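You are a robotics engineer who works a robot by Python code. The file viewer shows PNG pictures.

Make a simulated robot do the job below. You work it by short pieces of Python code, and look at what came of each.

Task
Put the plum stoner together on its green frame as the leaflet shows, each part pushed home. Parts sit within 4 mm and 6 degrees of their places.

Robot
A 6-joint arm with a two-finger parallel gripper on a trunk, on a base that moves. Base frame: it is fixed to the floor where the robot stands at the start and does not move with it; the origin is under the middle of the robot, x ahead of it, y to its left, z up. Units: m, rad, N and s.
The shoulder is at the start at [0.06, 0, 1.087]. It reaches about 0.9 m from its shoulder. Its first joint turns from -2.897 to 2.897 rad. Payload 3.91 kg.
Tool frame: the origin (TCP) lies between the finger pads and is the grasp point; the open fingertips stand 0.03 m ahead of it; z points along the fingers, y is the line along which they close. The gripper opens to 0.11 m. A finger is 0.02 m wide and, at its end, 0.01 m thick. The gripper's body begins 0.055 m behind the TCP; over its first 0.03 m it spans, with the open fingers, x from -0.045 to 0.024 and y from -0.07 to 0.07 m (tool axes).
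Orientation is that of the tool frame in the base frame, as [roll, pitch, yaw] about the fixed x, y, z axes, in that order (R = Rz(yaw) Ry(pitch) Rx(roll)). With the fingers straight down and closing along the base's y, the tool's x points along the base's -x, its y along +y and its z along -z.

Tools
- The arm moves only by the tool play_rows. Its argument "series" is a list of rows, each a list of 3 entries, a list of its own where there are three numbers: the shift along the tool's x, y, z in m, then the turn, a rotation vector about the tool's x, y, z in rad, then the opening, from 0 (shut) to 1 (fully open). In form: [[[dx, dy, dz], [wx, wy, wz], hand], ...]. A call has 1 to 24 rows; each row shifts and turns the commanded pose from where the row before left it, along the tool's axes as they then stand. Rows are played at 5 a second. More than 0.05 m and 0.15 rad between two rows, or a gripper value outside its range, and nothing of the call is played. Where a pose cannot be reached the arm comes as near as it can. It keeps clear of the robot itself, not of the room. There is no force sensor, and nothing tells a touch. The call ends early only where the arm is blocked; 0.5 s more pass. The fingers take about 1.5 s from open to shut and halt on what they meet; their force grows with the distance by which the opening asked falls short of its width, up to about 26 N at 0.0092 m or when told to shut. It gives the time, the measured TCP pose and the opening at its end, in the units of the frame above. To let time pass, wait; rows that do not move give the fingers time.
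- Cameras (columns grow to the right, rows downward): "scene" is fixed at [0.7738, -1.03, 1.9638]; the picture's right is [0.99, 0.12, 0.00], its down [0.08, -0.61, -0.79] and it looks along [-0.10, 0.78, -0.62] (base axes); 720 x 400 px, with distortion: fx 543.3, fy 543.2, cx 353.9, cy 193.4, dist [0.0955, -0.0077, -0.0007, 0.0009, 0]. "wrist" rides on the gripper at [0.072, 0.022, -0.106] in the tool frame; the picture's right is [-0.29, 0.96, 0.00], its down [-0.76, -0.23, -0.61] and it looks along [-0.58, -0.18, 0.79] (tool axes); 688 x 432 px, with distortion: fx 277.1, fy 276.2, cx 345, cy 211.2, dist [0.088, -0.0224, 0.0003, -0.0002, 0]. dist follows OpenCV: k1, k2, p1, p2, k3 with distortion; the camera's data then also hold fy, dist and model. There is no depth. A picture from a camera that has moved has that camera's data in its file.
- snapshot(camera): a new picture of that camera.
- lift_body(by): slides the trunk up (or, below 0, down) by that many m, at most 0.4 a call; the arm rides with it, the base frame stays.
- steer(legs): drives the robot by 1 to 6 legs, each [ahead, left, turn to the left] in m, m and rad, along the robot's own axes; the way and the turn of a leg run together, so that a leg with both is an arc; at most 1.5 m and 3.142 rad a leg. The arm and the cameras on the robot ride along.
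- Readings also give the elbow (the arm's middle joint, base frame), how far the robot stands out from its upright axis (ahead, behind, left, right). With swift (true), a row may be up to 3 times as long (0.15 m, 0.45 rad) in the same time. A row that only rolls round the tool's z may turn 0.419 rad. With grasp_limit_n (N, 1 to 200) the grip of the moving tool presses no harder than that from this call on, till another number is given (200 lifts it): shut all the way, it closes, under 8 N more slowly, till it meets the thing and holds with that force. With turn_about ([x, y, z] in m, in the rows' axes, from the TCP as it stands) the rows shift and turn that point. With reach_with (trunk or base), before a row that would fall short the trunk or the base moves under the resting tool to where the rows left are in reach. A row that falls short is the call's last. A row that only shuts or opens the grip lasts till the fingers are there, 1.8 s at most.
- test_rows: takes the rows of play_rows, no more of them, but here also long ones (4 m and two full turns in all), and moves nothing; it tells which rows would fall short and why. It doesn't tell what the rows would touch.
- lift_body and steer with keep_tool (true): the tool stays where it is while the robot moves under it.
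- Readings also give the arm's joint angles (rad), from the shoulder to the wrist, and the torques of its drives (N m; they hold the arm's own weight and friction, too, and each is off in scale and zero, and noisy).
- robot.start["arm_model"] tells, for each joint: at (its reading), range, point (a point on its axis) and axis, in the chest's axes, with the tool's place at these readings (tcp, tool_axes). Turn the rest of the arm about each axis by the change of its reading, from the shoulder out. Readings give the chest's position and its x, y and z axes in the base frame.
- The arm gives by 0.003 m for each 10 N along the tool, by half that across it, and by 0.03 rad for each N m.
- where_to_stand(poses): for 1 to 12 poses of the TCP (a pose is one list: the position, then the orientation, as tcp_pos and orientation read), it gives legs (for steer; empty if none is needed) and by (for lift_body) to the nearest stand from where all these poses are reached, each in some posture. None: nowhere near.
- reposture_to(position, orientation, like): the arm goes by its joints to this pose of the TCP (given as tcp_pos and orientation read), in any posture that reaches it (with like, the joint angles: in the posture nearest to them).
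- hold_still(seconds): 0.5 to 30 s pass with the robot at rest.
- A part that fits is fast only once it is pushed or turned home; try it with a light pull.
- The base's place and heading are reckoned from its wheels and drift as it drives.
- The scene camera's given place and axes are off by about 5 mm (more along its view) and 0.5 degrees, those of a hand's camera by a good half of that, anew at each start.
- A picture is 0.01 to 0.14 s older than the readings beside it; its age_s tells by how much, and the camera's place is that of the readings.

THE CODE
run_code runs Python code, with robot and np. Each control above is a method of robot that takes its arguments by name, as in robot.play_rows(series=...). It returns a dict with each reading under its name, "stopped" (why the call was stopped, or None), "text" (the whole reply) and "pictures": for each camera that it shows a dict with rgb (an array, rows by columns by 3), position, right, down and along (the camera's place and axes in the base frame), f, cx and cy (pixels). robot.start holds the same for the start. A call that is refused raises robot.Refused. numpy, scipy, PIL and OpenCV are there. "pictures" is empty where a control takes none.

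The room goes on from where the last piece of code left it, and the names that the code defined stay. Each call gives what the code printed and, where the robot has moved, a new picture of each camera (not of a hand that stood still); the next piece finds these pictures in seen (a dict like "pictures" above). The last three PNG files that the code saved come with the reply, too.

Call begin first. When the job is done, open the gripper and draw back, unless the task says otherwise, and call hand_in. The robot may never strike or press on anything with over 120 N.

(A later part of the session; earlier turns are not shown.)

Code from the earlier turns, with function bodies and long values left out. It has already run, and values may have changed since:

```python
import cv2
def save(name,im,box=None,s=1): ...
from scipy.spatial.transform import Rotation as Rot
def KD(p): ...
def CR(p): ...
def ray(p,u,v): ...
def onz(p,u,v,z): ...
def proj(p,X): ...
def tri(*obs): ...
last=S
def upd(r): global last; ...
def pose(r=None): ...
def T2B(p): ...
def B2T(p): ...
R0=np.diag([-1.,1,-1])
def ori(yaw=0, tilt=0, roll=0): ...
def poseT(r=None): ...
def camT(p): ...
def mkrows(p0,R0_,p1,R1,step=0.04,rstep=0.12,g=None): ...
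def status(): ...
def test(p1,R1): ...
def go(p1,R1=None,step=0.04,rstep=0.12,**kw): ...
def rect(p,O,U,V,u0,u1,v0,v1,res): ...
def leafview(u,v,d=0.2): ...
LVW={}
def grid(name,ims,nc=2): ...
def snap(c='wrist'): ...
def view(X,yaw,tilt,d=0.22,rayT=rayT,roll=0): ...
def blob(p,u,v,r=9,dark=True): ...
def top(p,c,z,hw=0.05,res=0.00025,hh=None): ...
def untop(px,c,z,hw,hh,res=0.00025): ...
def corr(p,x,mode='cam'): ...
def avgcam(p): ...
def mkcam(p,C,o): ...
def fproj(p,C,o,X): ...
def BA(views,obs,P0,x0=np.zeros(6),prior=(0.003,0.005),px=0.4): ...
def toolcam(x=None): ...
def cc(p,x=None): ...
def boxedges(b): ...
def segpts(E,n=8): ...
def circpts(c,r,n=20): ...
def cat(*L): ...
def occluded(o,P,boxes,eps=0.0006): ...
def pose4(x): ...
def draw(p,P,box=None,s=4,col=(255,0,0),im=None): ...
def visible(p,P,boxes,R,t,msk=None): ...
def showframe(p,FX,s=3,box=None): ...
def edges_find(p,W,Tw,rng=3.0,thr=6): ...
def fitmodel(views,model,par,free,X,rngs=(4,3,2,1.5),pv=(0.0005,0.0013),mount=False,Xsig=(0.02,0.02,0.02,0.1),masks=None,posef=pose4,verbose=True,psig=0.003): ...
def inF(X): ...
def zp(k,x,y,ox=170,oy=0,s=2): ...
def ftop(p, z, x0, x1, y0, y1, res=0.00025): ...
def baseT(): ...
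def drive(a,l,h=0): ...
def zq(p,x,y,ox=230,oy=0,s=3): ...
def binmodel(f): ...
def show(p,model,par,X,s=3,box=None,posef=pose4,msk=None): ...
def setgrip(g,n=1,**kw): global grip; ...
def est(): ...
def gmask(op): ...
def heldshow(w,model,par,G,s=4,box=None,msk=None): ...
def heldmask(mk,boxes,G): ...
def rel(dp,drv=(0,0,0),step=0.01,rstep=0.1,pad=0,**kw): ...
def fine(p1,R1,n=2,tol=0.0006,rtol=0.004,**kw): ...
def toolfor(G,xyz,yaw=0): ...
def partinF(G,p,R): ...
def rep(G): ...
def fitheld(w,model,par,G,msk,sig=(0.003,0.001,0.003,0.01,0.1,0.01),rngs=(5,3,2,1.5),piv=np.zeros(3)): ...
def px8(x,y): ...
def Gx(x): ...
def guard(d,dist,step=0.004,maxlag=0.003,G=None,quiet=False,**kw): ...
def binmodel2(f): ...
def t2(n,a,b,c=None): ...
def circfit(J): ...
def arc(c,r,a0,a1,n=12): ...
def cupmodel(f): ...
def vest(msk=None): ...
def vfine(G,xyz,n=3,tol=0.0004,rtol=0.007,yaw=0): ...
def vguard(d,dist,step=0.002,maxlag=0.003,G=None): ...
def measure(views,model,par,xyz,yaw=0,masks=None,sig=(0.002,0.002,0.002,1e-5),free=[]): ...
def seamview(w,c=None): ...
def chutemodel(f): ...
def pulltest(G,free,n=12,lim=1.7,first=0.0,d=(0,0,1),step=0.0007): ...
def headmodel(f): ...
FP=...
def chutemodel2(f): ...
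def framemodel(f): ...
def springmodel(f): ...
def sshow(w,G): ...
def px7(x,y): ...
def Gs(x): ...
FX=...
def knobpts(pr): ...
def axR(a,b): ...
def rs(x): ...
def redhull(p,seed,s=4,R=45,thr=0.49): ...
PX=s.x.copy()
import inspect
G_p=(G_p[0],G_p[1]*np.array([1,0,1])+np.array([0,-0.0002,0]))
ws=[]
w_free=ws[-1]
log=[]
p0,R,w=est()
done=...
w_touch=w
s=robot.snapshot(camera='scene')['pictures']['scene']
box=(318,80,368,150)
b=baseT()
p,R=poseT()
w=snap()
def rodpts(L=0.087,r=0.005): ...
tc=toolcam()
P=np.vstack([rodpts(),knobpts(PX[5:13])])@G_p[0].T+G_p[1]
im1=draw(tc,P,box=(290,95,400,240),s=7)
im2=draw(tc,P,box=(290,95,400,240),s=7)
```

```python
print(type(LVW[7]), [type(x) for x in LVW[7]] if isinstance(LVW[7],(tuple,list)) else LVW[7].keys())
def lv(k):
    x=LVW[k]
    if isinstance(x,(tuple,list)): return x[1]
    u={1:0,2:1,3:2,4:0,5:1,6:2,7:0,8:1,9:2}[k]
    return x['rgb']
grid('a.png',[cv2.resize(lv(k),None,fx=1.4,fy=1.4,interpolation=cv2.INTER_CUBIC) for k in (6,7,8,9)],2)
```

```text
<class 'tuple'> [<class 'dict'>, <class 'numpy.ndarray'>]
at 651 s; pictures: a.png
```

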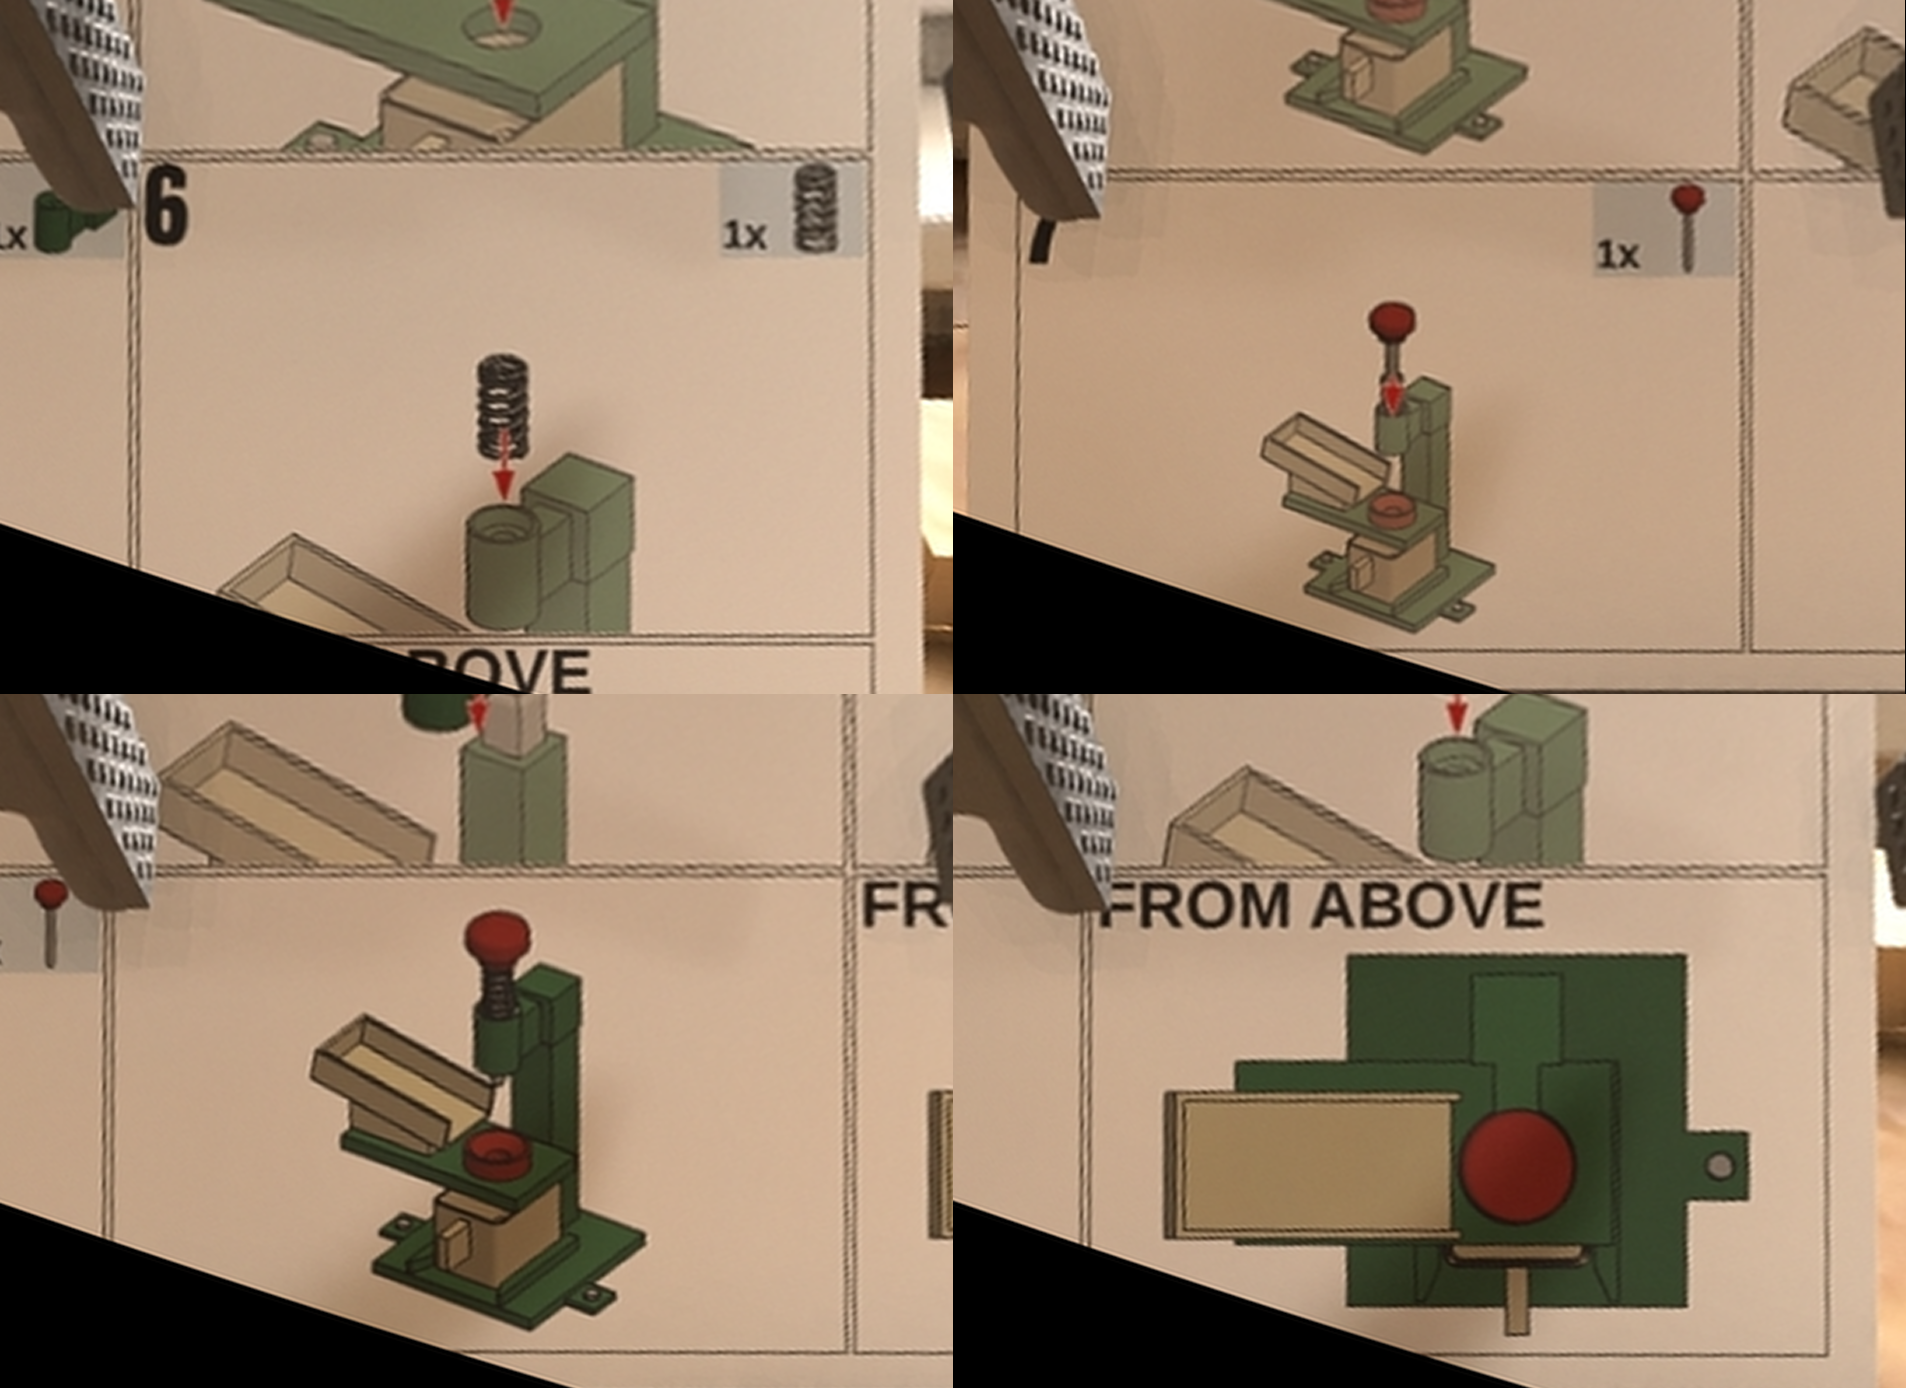

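```python
a7=lv(7);a8=lv(8)
def crop(im,box,s): return cv2.resize(np.ascontiguousarray(im[box[1]:box[3],box[0]:box[2]]),None,fx=s,fy=s,interpolation=cv2.INTER_CUBIC)
grid('a.png',[crop(a7,(495,125,555,205),9),crop(a8,(10,125,70,205),9),crop(a8,(315,145,425,305),5)],3)
```

```text
at 651 s; pictures: a.png
```

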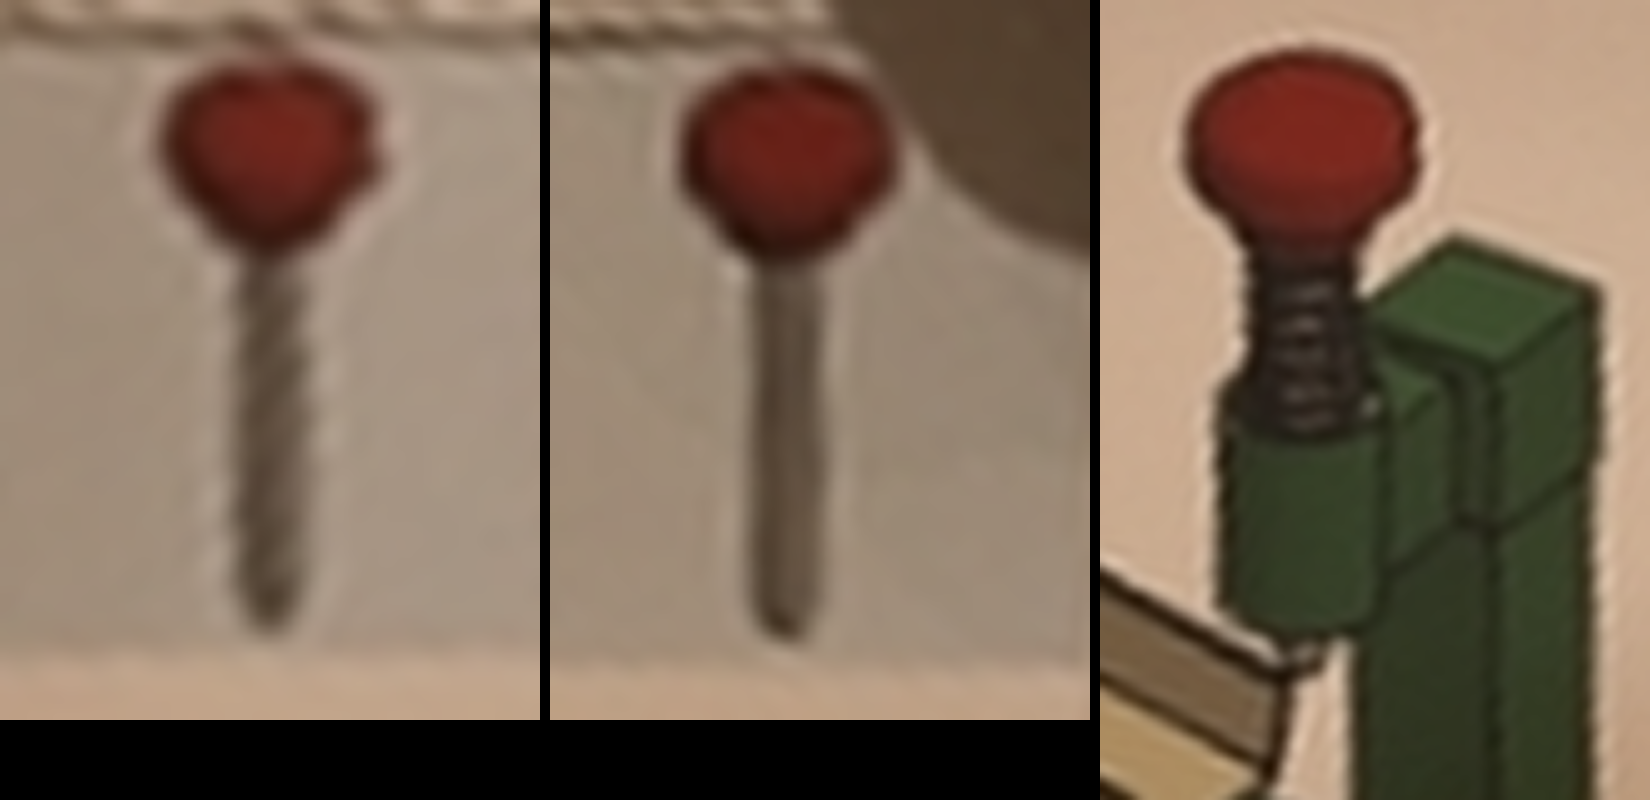

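```python
r=upd(robot.steer(legs=[[-0.012,0.885,0]]));print(r['stopped'],baseT());status()
w=cc(snap());save('a.png',show(w,framemodel,FP,FX,s=3,box=(150,0,600,300)))
```

```text
None [ 0.0449  0.1632 -0.067 ]
t 655.5 tcpT [0.494  0.1279 1.2193] z [ 0.002   0.0036 -1.    ] y [0.0064 1.     0.0036] open 0.0387 q [0.002, 0.232, 0.0, 1.319, 0.002, 1.587, -0.065]
at 655 s; pictures: scene, wrist, a.png
```

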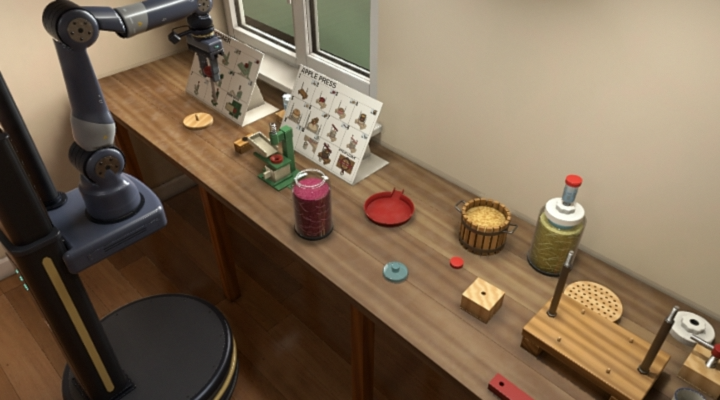

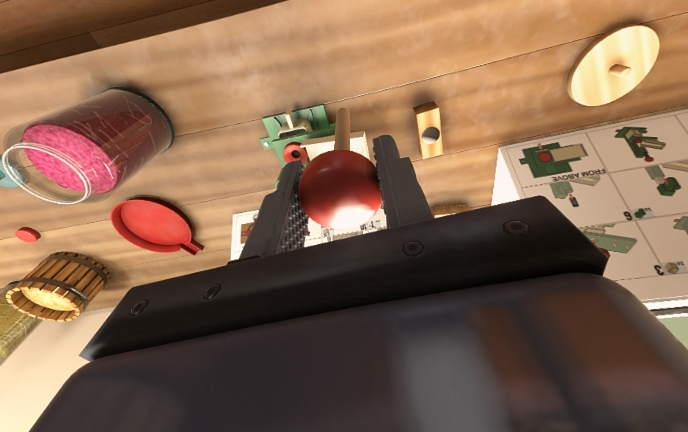

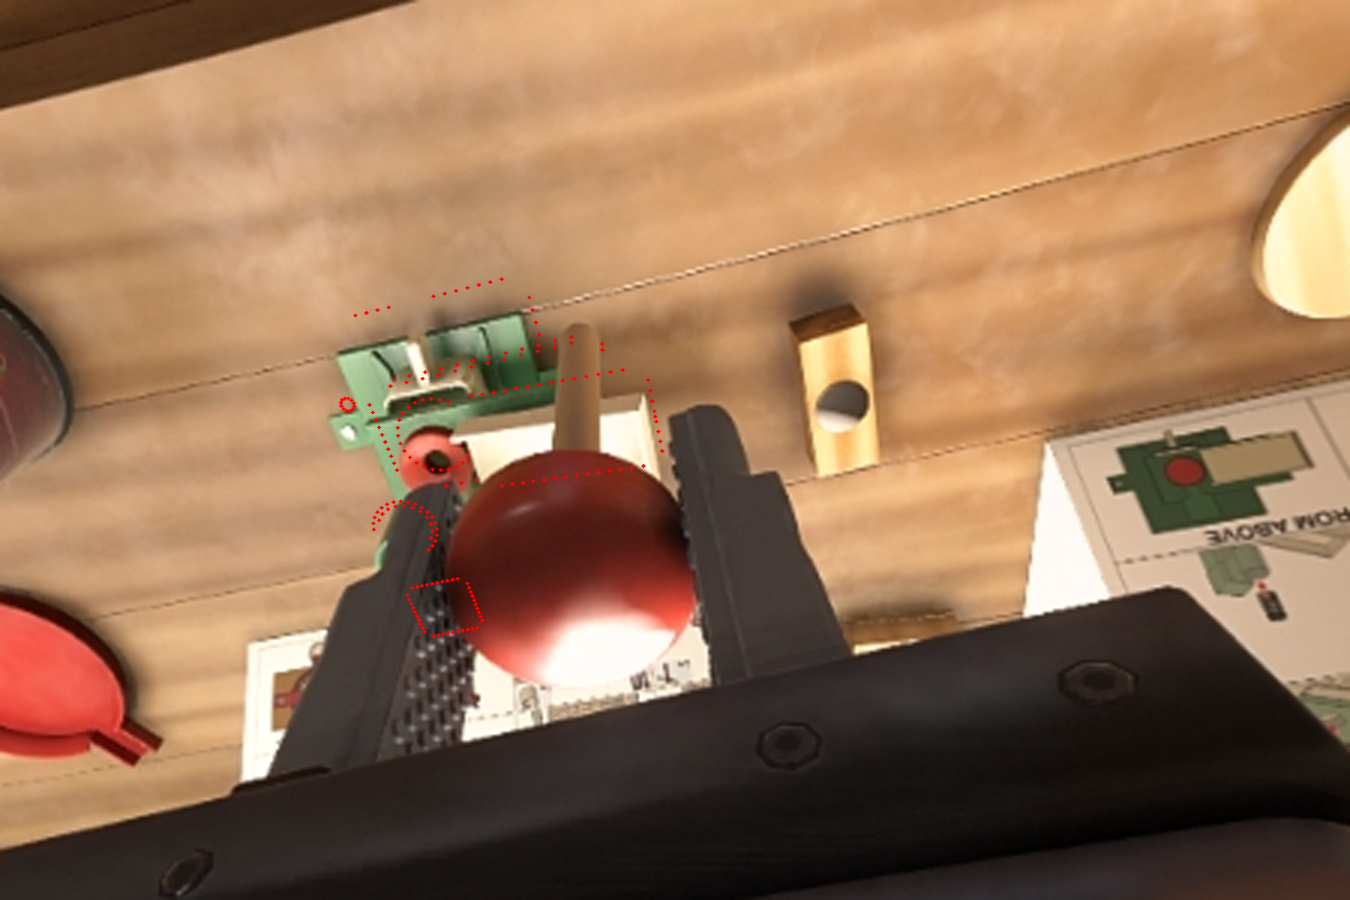

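```python
FX_old=FX.copy()
vs=[]
for pos,yw,tl in (((0.60,0.02,1.195),-4,0),((0.60,0.09,1.195),-4,-8),((0.60,-0.05,1.20),-4,-8),((0.61,0.02,1.195),-4,-10)):
    go(pos,ori(yw,tl),step=0.03); rel((0,0,0),pad=1); vs.append(cc(snap()))
grid('a.png',[crop(v['rgb'],(200,0,500,240),3) for v in vs])
```

```text
go err mm [1.1971 0.4633 0.1   ] deg [-0.2015  0.0712  0.1952]
go err mm [-0.3976 -0.3746 -0.2   ] deg [-0.0215  0.023  -0.0881]
go err mm [-0.6786 -0.266  -0.2   ] deg [ 0.0916  0.015  -0.1041]
go err mm [ 0.228   2.0579 -0.3   ] deg [-0.2524  0.1025 -0.2173]
at 664 s; pictures: scene, wrist, a.png
```

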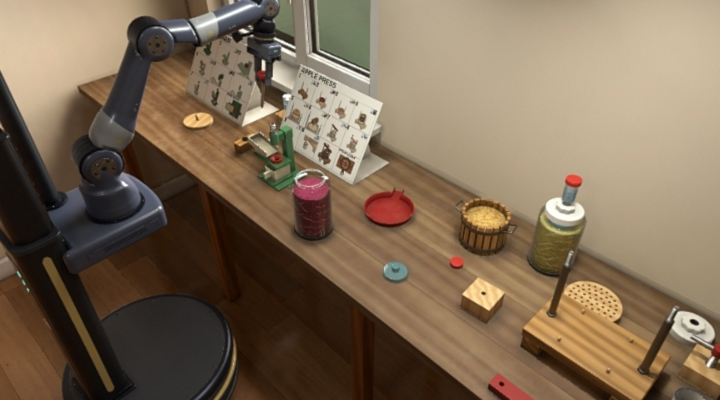

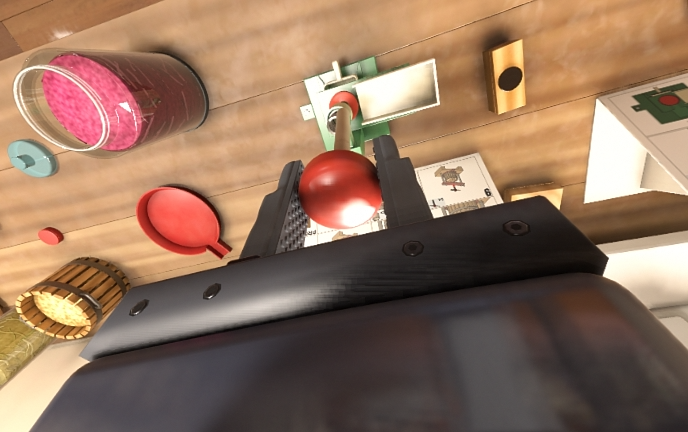

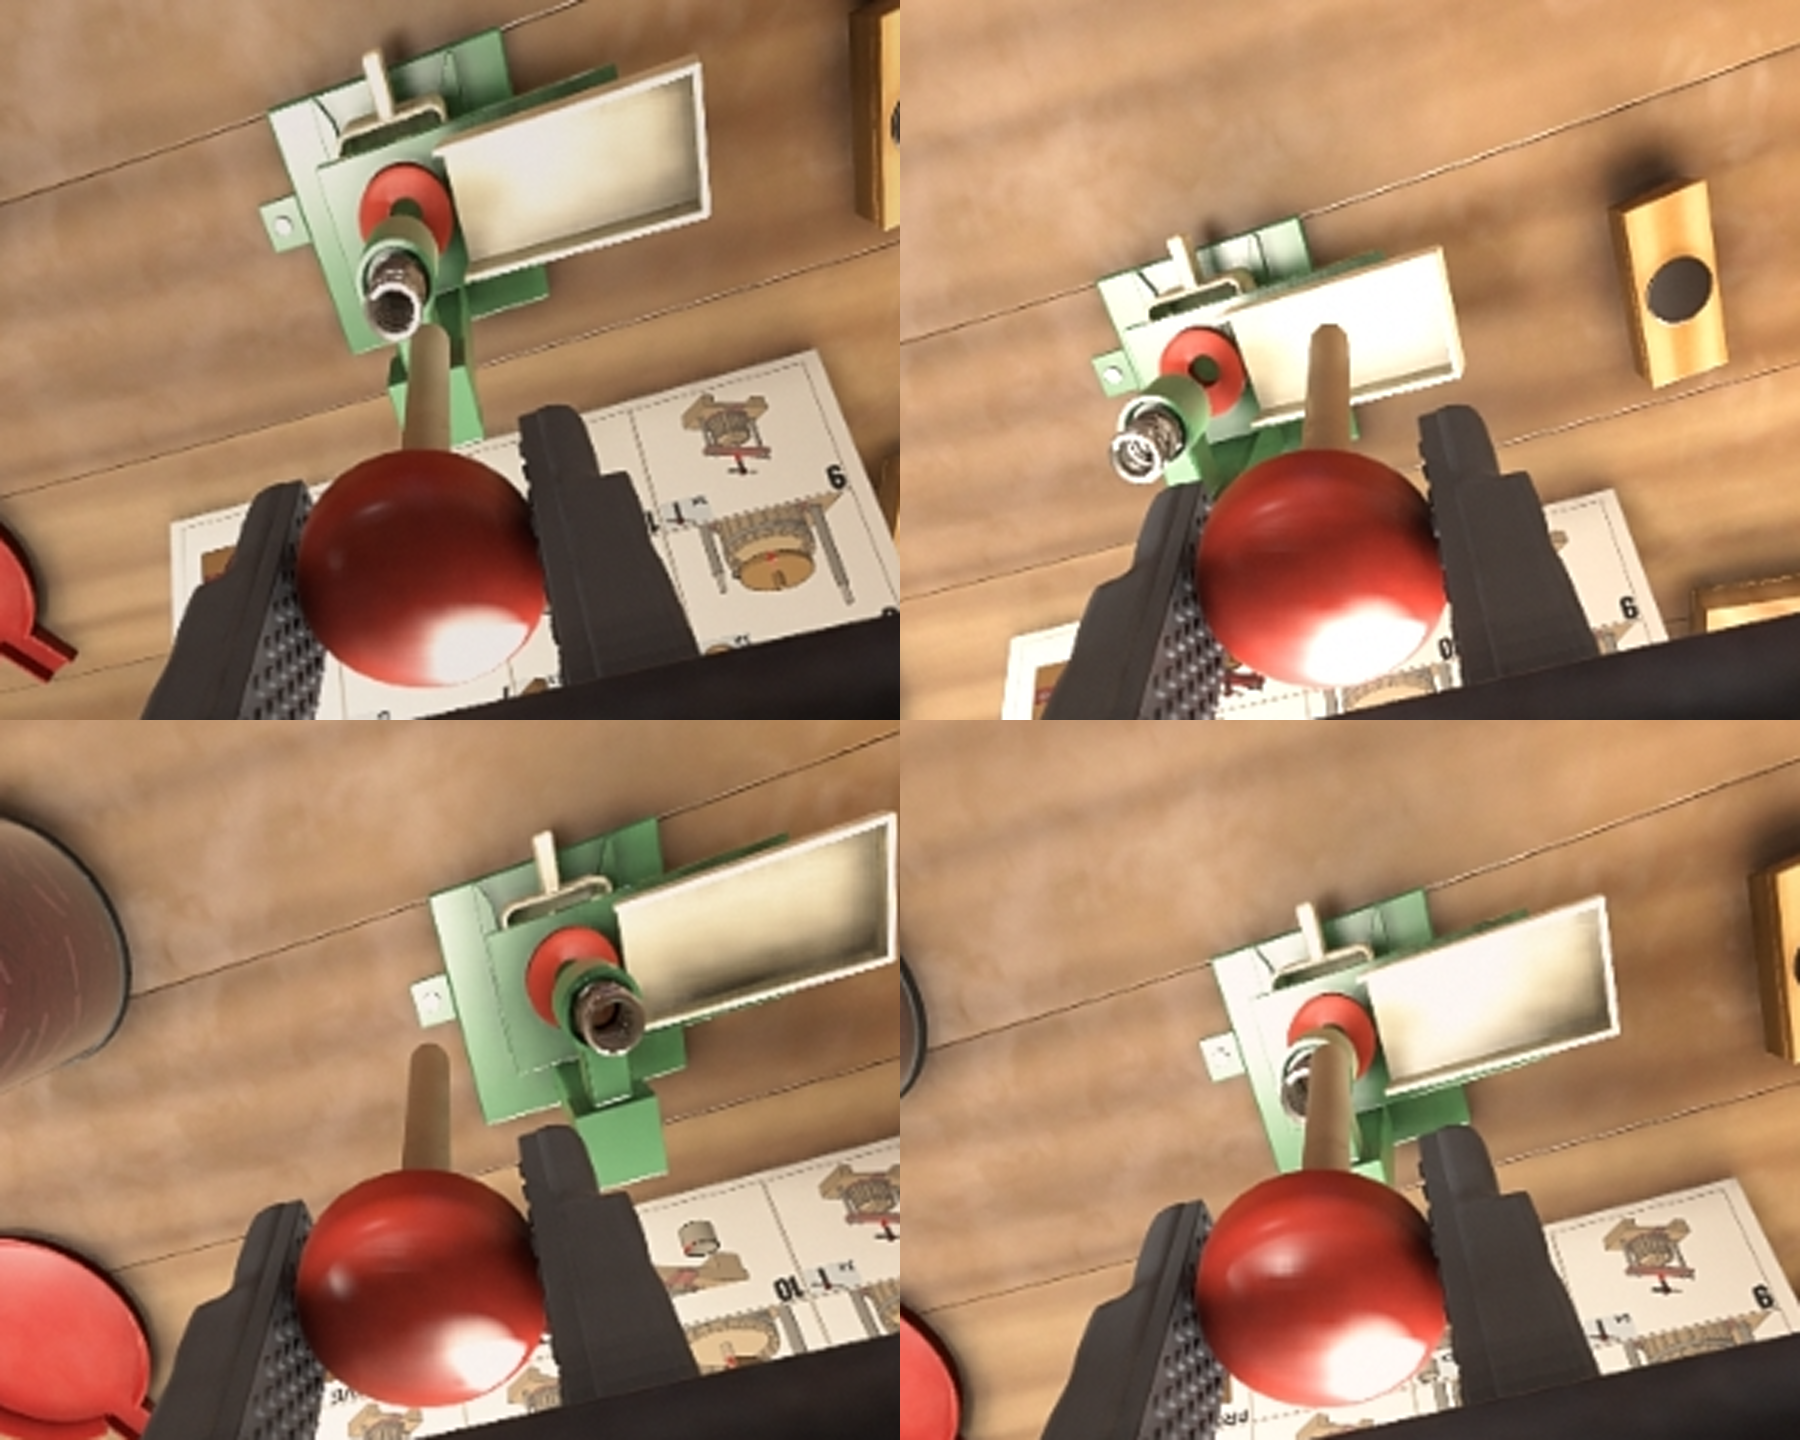

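```python
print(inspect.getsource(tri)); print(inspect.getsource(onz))
# screw head pixels
px=[(200+283.5/3-0.5,225.5/3-0.5),(200+(1113.5-900)/3-0.5,374/3-0.5),(200+431/3-0.5,(1000-720)/3-0.5),(200+(1220-900)/3-0.5,(1055-720)/3-0.5)]
A=np.zeros((3,3));bb=np.zeros(3)
for v,(u_,v_) in zip(vs,px):
    d=ray(v,u_,v_);d=d/np.linalg.norm(d);M=np.eye(3)-np.outer(d,d);A+=M;bb+=M@v['position']
Xs=np.linalg.solve(A,bb);print(Xs)
P,T,B=framemodel(FP);sel=(P[:,1]<-0.065)&(np.abs(P[:,0])<0.006);print(P[sel].mean(0),sel.sum()); print(FP)
mkp=gmask(0.0387)
tc=toolcam()
for P_ in (knobpts(PX[5:13]),np.vstack([circpts((0,0,-z),0.0052,24)[0] for z in (0.0935,0)])):
    h=cv2.convexHull(np.round(fproj(tc,CR(tc),tc['position'],P_@G_p[0].T+G_p[1])).astype(np.int32));cv2.fillConvexPoly(mkp,h,0);cv2.polylines(mkp,[h],True,0,7)
CURMASK=mkp
```

```text
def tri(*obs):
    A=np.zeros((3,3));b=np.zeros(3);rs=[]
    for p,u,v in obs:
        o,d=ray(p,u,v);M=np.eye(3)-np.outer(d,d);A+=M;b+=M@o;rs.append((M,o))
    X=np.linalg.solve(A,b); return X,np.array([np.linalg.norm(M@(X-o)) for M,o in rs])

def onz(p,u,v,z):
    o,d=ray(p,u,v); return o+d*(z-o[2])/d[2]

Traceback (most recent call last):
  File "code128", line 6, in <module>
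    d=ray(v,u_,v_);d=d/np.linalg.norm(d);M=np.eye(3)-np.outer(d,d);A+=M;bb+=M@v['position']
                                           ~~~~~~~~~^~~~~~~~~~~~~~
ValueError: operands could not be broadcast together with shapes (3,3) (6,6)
at 664 s; pictures: none, as the robot has not moved
```

```python
Xs,e=tri(*[(v,u_,v_) for v,(u_,v_) in zip(vs,px)]);print(Xs,e)
P,T,B=framemodel(FP);sel=(P[:,1]<-0.065)&(np.abs(P[:,0])<0.006);sm=P[sel].mean(0);print(sm,sel.sum())
mkp=gmask(0.0387)
tc=toolcam()
for P_ in (knobpts(PX[5:13]),np.vstack([circpts((0,0,-z),0.0052,24)[0] for z in (0.0935,0)])):
    h=cv2.convexHull(np.round(fproj(tc,CR(tc),tc['position'],P_@G_p[0].T+G_p[1])).astype(np.int32));cv2.fillConvexPoly(mkp,h,0);cv2.polylines(mkp,[h],True,0,7)
CURMASK=mkp
X0=FX_old.copy();X0[:2]=(Xs-pose4(FX_old)[0]@sm)[:2];print(X0)
FXn,_,cs,_=fitmodel(vs,framemodel,FP,[],X0,masks=[mkp]*4,Xsig=(0.005,0.005,0.002,0.03),rngs=(4,3,2,1.5))
grid('a.png',[show(c,framemodel,FP,FXn,s=4,box=(250,0,490,180),msk=mkp) for c in cs])
```

```text
[ 0.5992 -0.0663  0.8057] [0.0012 0.0003 0.0014 0.0005]
[-0.     -0.0718  0.0058] 12
[ 0.6042  0.0054  0.8006 -0.0697]
X [ 0.6059  0.0052  0.7998 -0.0837] +- [0.0004 0.0004 0.0005 0.0013] n [178, 137, 191, 139] rms 0.6
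at 664 s; pictures: a.png
```

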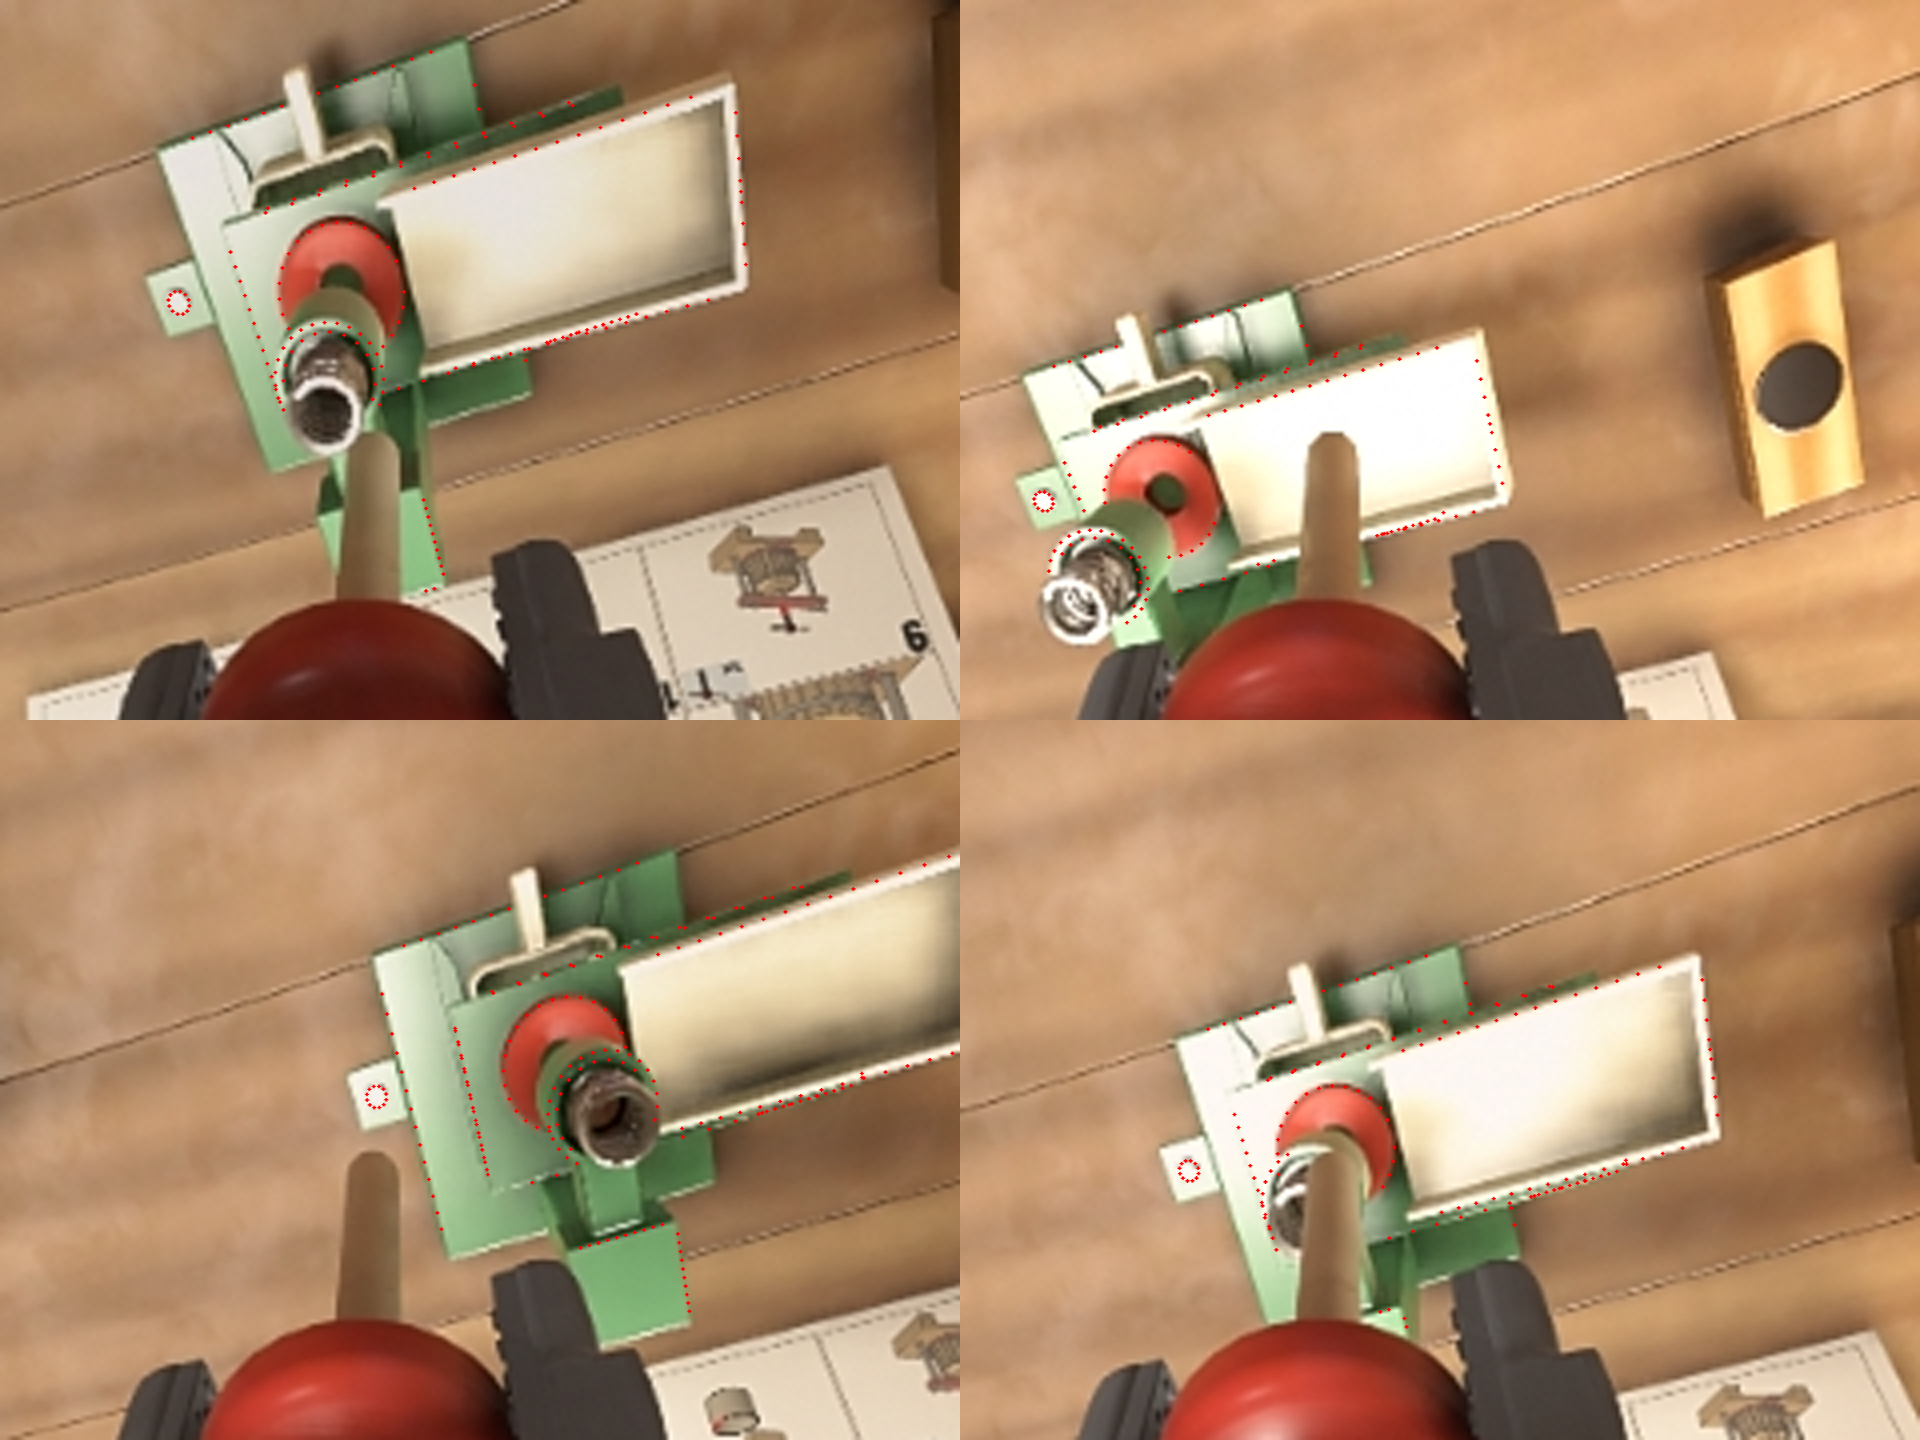

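```python
FX=FXn.copy();RF,tF=pose4(FX)
ims=[]
for v in (vs[1],vs[2],w_free):
    tc=toolcam();tc['rgb']=v['rgb']
    ims.append(crop(v['rgb'],(328,100,358,135),20))
for v in (vs[1],vs[2],w_free):
    tc=toolcam();tc['rgb']=v['rgb']
    P=np.vstack([circpts((0,0,-0.0935),0.005,32)[0],circpts((0,0,-0.06),0.005,32)[0]])@G_p[0].T+G_p[1]
    ims.append(draw(tc,P,box=(328,100,358,135),s=20))
grid('a.png',ims,3)
```

```text
at 664 s; pictures: a.png
```

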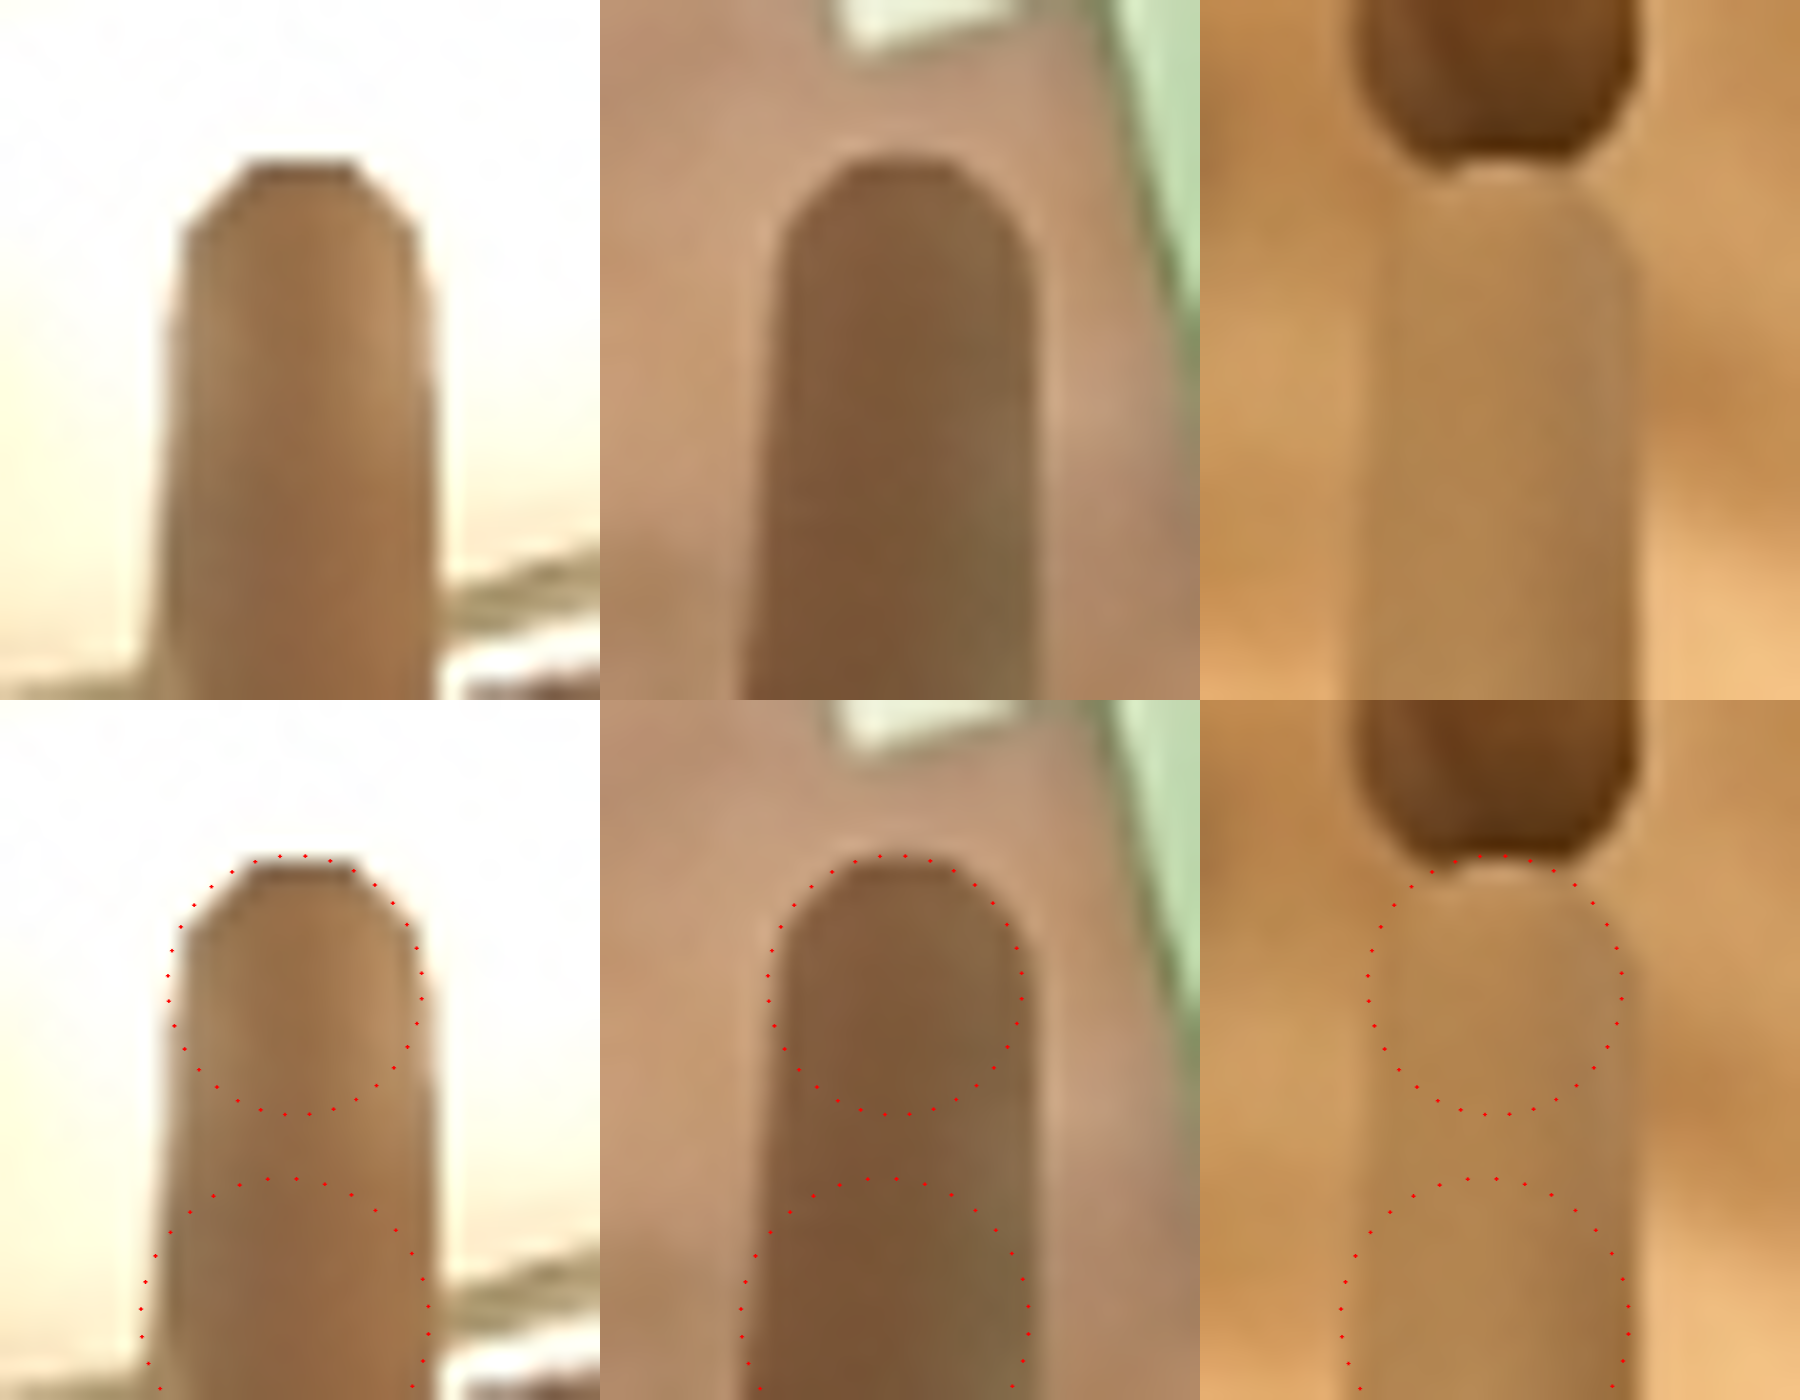

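```python
tc=toolcam()
o,d=ray(tc,342.75,113.9)
kc=G_p[1]+G_p[0]@np.array([0,0,0.016])
zz=(G_p[1]+G_p[0]@np.array([0,0,-0.091]))[2]
ring=o+d*(zz-o[2])/d[2];print('ring',ring,'model',G_p[1]+G_p[0]@np.array([0,0,-0.091]),'knob',kc)
ax=(kc-ring)/np.linalg.norm(kc-ring)
dR=Rot.align_vectors([ax],[G_p[0][:,2]])[0].as_matrix()
Rn_=dR@G_p[0];G_p2=(Rn_,kc-ax*0.016);G_tip=(Rn_,kc-ax*(0.016+0.0935))
print(G_p2[1],G_tip[1],np.degrees(Rot.from_matrix(Rn_@R0).as_rotvec()))
p1,R1=toolfor(G_tip,(0,0,0.26));go(p1,R1,step=0.02)
p1,R1=toolfor(G_tip,(0,0,0.238));go(p1,R1,step=0.01)
p,R,w=vfine(G_tip,(0,0.0003,0.236))
P=np.vstack([circpts((0,0,0.2235),r_,32)[0] for r_ in (0.0068,0.0098)])@RF.T+tF
grid('a.png',[crop(w['rgb'],(315,70,375,140),14),draw(w,P,box=(315,70,375,140),s=14)])
```

```text
ring [0.0008 0.0009 0.11  ] model [0.0002 0.0002 0.11  ] knob [-0.0005 -0.0003  0.003 ]
[-0.0003 -0.0001  0.019 ] [0.0009 0.0009 0.1125] [-0.6193  0.7384 -0.4668]
go err mm [ 0.7746 -2.4313  0.4552] deg [-0.2192  0.0162 -0.0396]
go err mm [0.2149 1.6987 0.1552] deg [ 0.1074 -0.1865  0.0223]
  part [ -0.5   1.4 237.9] [ 0.09 -0.03  0.06]
  part [ -0.2  -0.  236.3] [ 0.09 -0.03  0.08]
at 666 s; pictures: scene, wrist, a.png
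```

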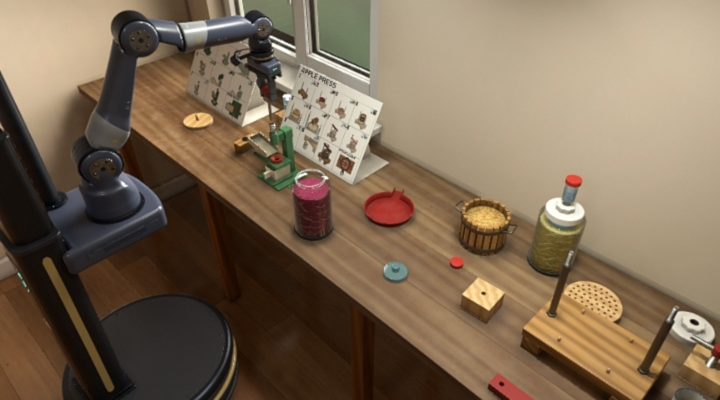

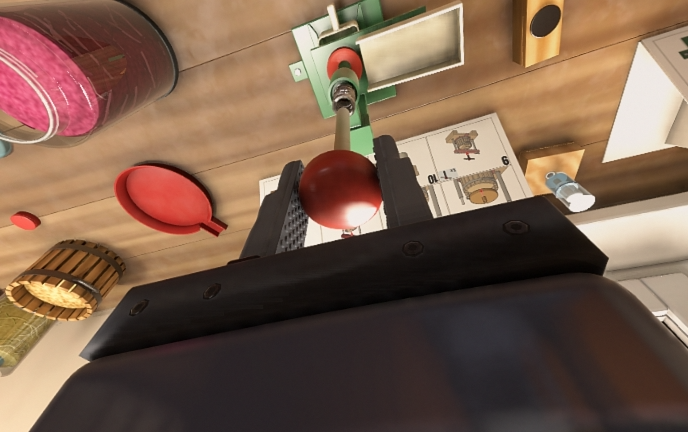

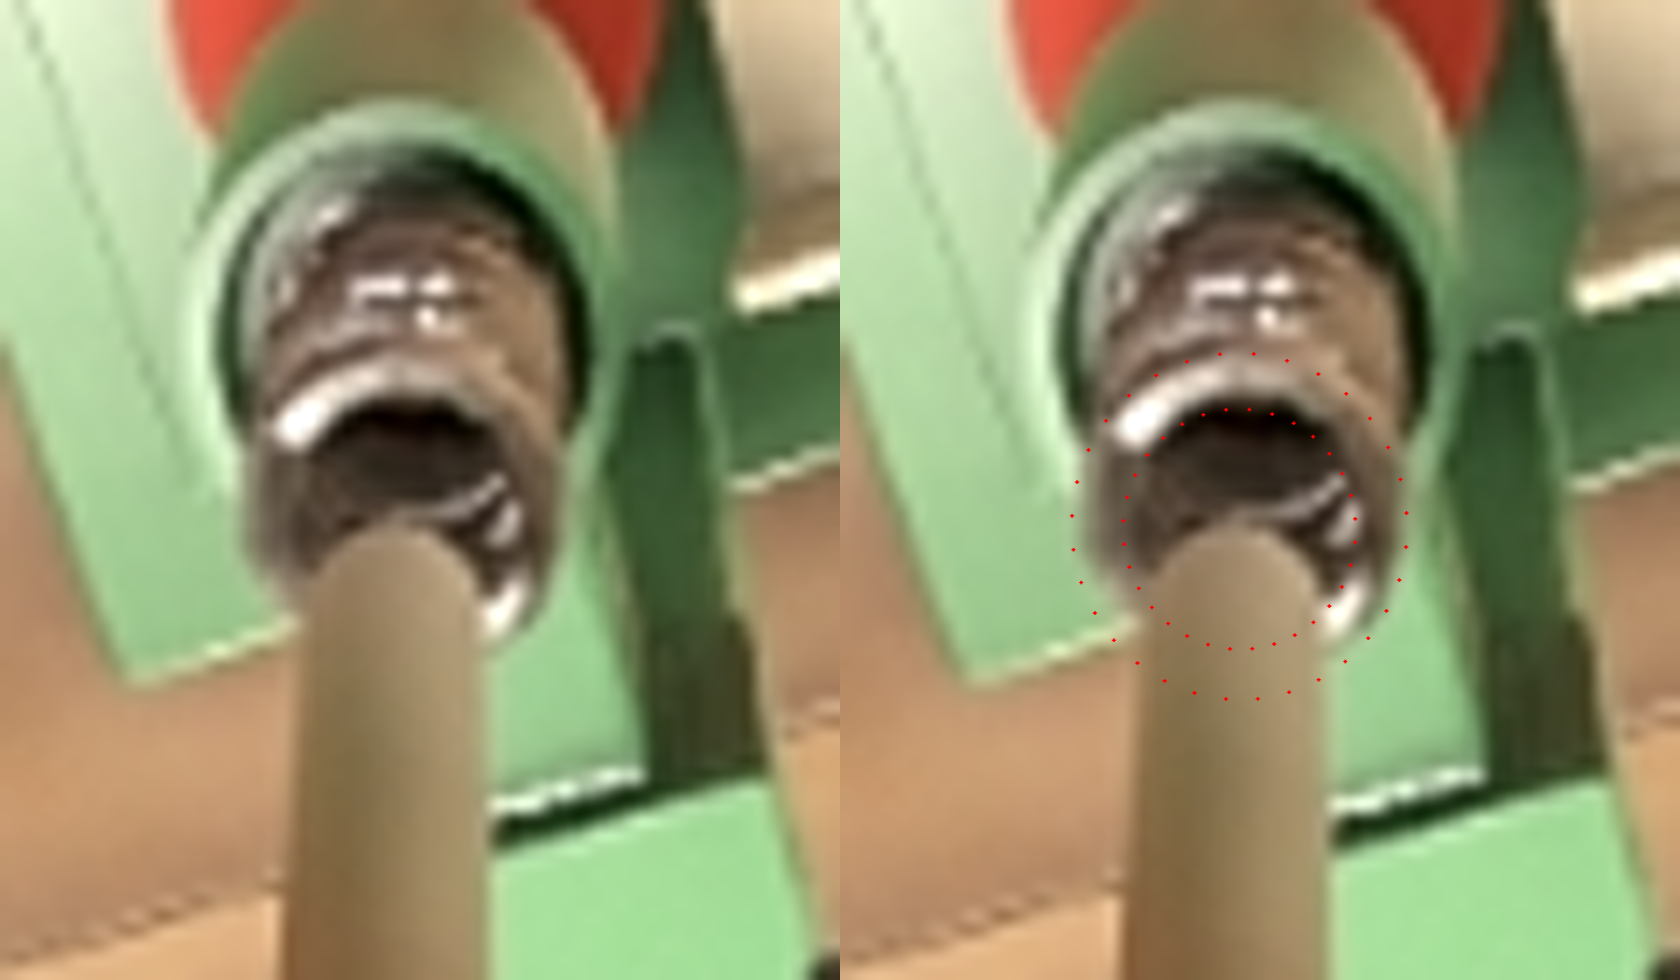

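```python
def descend(G,zto,step=0.002,xy=(0,0),maxlag=0.0028,gain=0.6,keep=None):
    p,R,w=vest();a,b=partinF(G,p,R);z0=a[2];done=0
    while z0-done>zto+1e-6:
        s_=min(step,z0-done-zto);e=np.array(xy)-a[:2];e=np.clip(e*gain,-0.0007,0.0007)
        r=rel(RF@np.r_[e,-s_],step=0.003,pad=1);done+=s_
        p,R,w=vest();a,b=partinF(G,p,R);lag=done-(z0-a[2])
        if keep is not None: w['a']=a;keep.append(w)
        print('cmd %.1f lag %.1f part %s %s'%(done*1000,lag*1000,(a*1000).round(1),b.round(1)),'tq',[round(t,1) for t in last['joint torques']],last['opening'])
        if r['stopped'] or lag>maxlag: print('guard halt');return False,p,R,w
    return True,p,R,w
kp=[]
ok,p,R,w=descend(G_tip,0.214,step=0.002,xy=(-0.0001,0.0002),keep=kp)
grid('a.png',[crop(x['rgb'],(320,80,370,140),9) for x in kp[-8:]],4)
```

```text
cmd 2.0 lag 0.6 part [ -0.8   0.2 234.8] [ 0.1 -0.   0.1] tq [0.0, -20.7, -0.0, -6.0, 0.0, -0.0, -0.0] 0.0387
cmd 4.0 lag 0.5 part [  0.2   0.4 232.7] [ 0.1 -0.   0.1] tq [0.1, -21.0, 0.1, -5.9, 0.0, -0.1, -0.0] 0.0387
cmd 6.0 lag 0.1 part [ -0.3   0.4 230.4] [ 0.1 -0.   0.1] tq [0.6, -20.3, 0.1, -6.3, 0.0, 0.0, -0.1] 0.0387
cmd 8.0 lag 0.1 part [ -0.4   0.3 228.3] [0.2 0.  0.1] tq [0.1, -20.5, 0.0, -6.0, 0.0, -0.0, -0.0] 0.0387
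cmd 10.0 lag -0.3 part [  0.5   0.5 225.9] [0.2 0.  0.1] tq [-0.3, -20.8, 0.1, -6.2, -0.1, -0.0, 0.0] 0.0387
cmd 12.0 lag 0.4 part [ -0.6   0.1 224.6] [ 0.1 -0.1  0.1] tq [0.3, -20.6, 0.1, -6.0, 0.0, -0.0, -0.0] 0.0387
cmd 14.0 lag 0.2 part [  0.3   0.3 222.4] [ 0.1 -0.   0.1] tq [-0.4, -20.9, 0.1, -6.2, -0.1, -0.1, 0.0] 0.0387
cmd 16.0 lag 0.7 part [  0.    0.5 220.9] [ 0.1 -0.   0.1] tq [0.1, -20.6, -0.0, -6.0, 0.0, -0.1, -0.0] 0.0387
cmd 18.0 lag -0.3 part [ -0.7  -0.2 217.9] [ 0.1 -0.   0.1] tq [-0.3, -21.5, 0.0, -6.0, -0.0, -0.1, 0.0] 0.0387
cmd 20.0 lag -0.3 part [  0.5   0.  215.9] [ 0.1 -0.   0.1] tq [-0.0, -20.9, 0.0, -5.9, 0.0, -0.1, -0.0] 0.0387
cmd 22.0 lag -0.3 part [ -0.3   0.6 213.9] [ 0.1 -0.1  0. ] tq [0.1, -21.5, 0.0, -6.0, 0.0, -0.0, -0.0] 0.0387
cmd 22.2 lag 0.1 part [ -0.2   0.5 214.1] [ 0.1 -0.1  0.1] tq [0.2, -20.8, -0.0, -6.1, 0.0, 0.0, -0.0] 0.0387
at 673 s; pictures: scene, wrist, a.png
```

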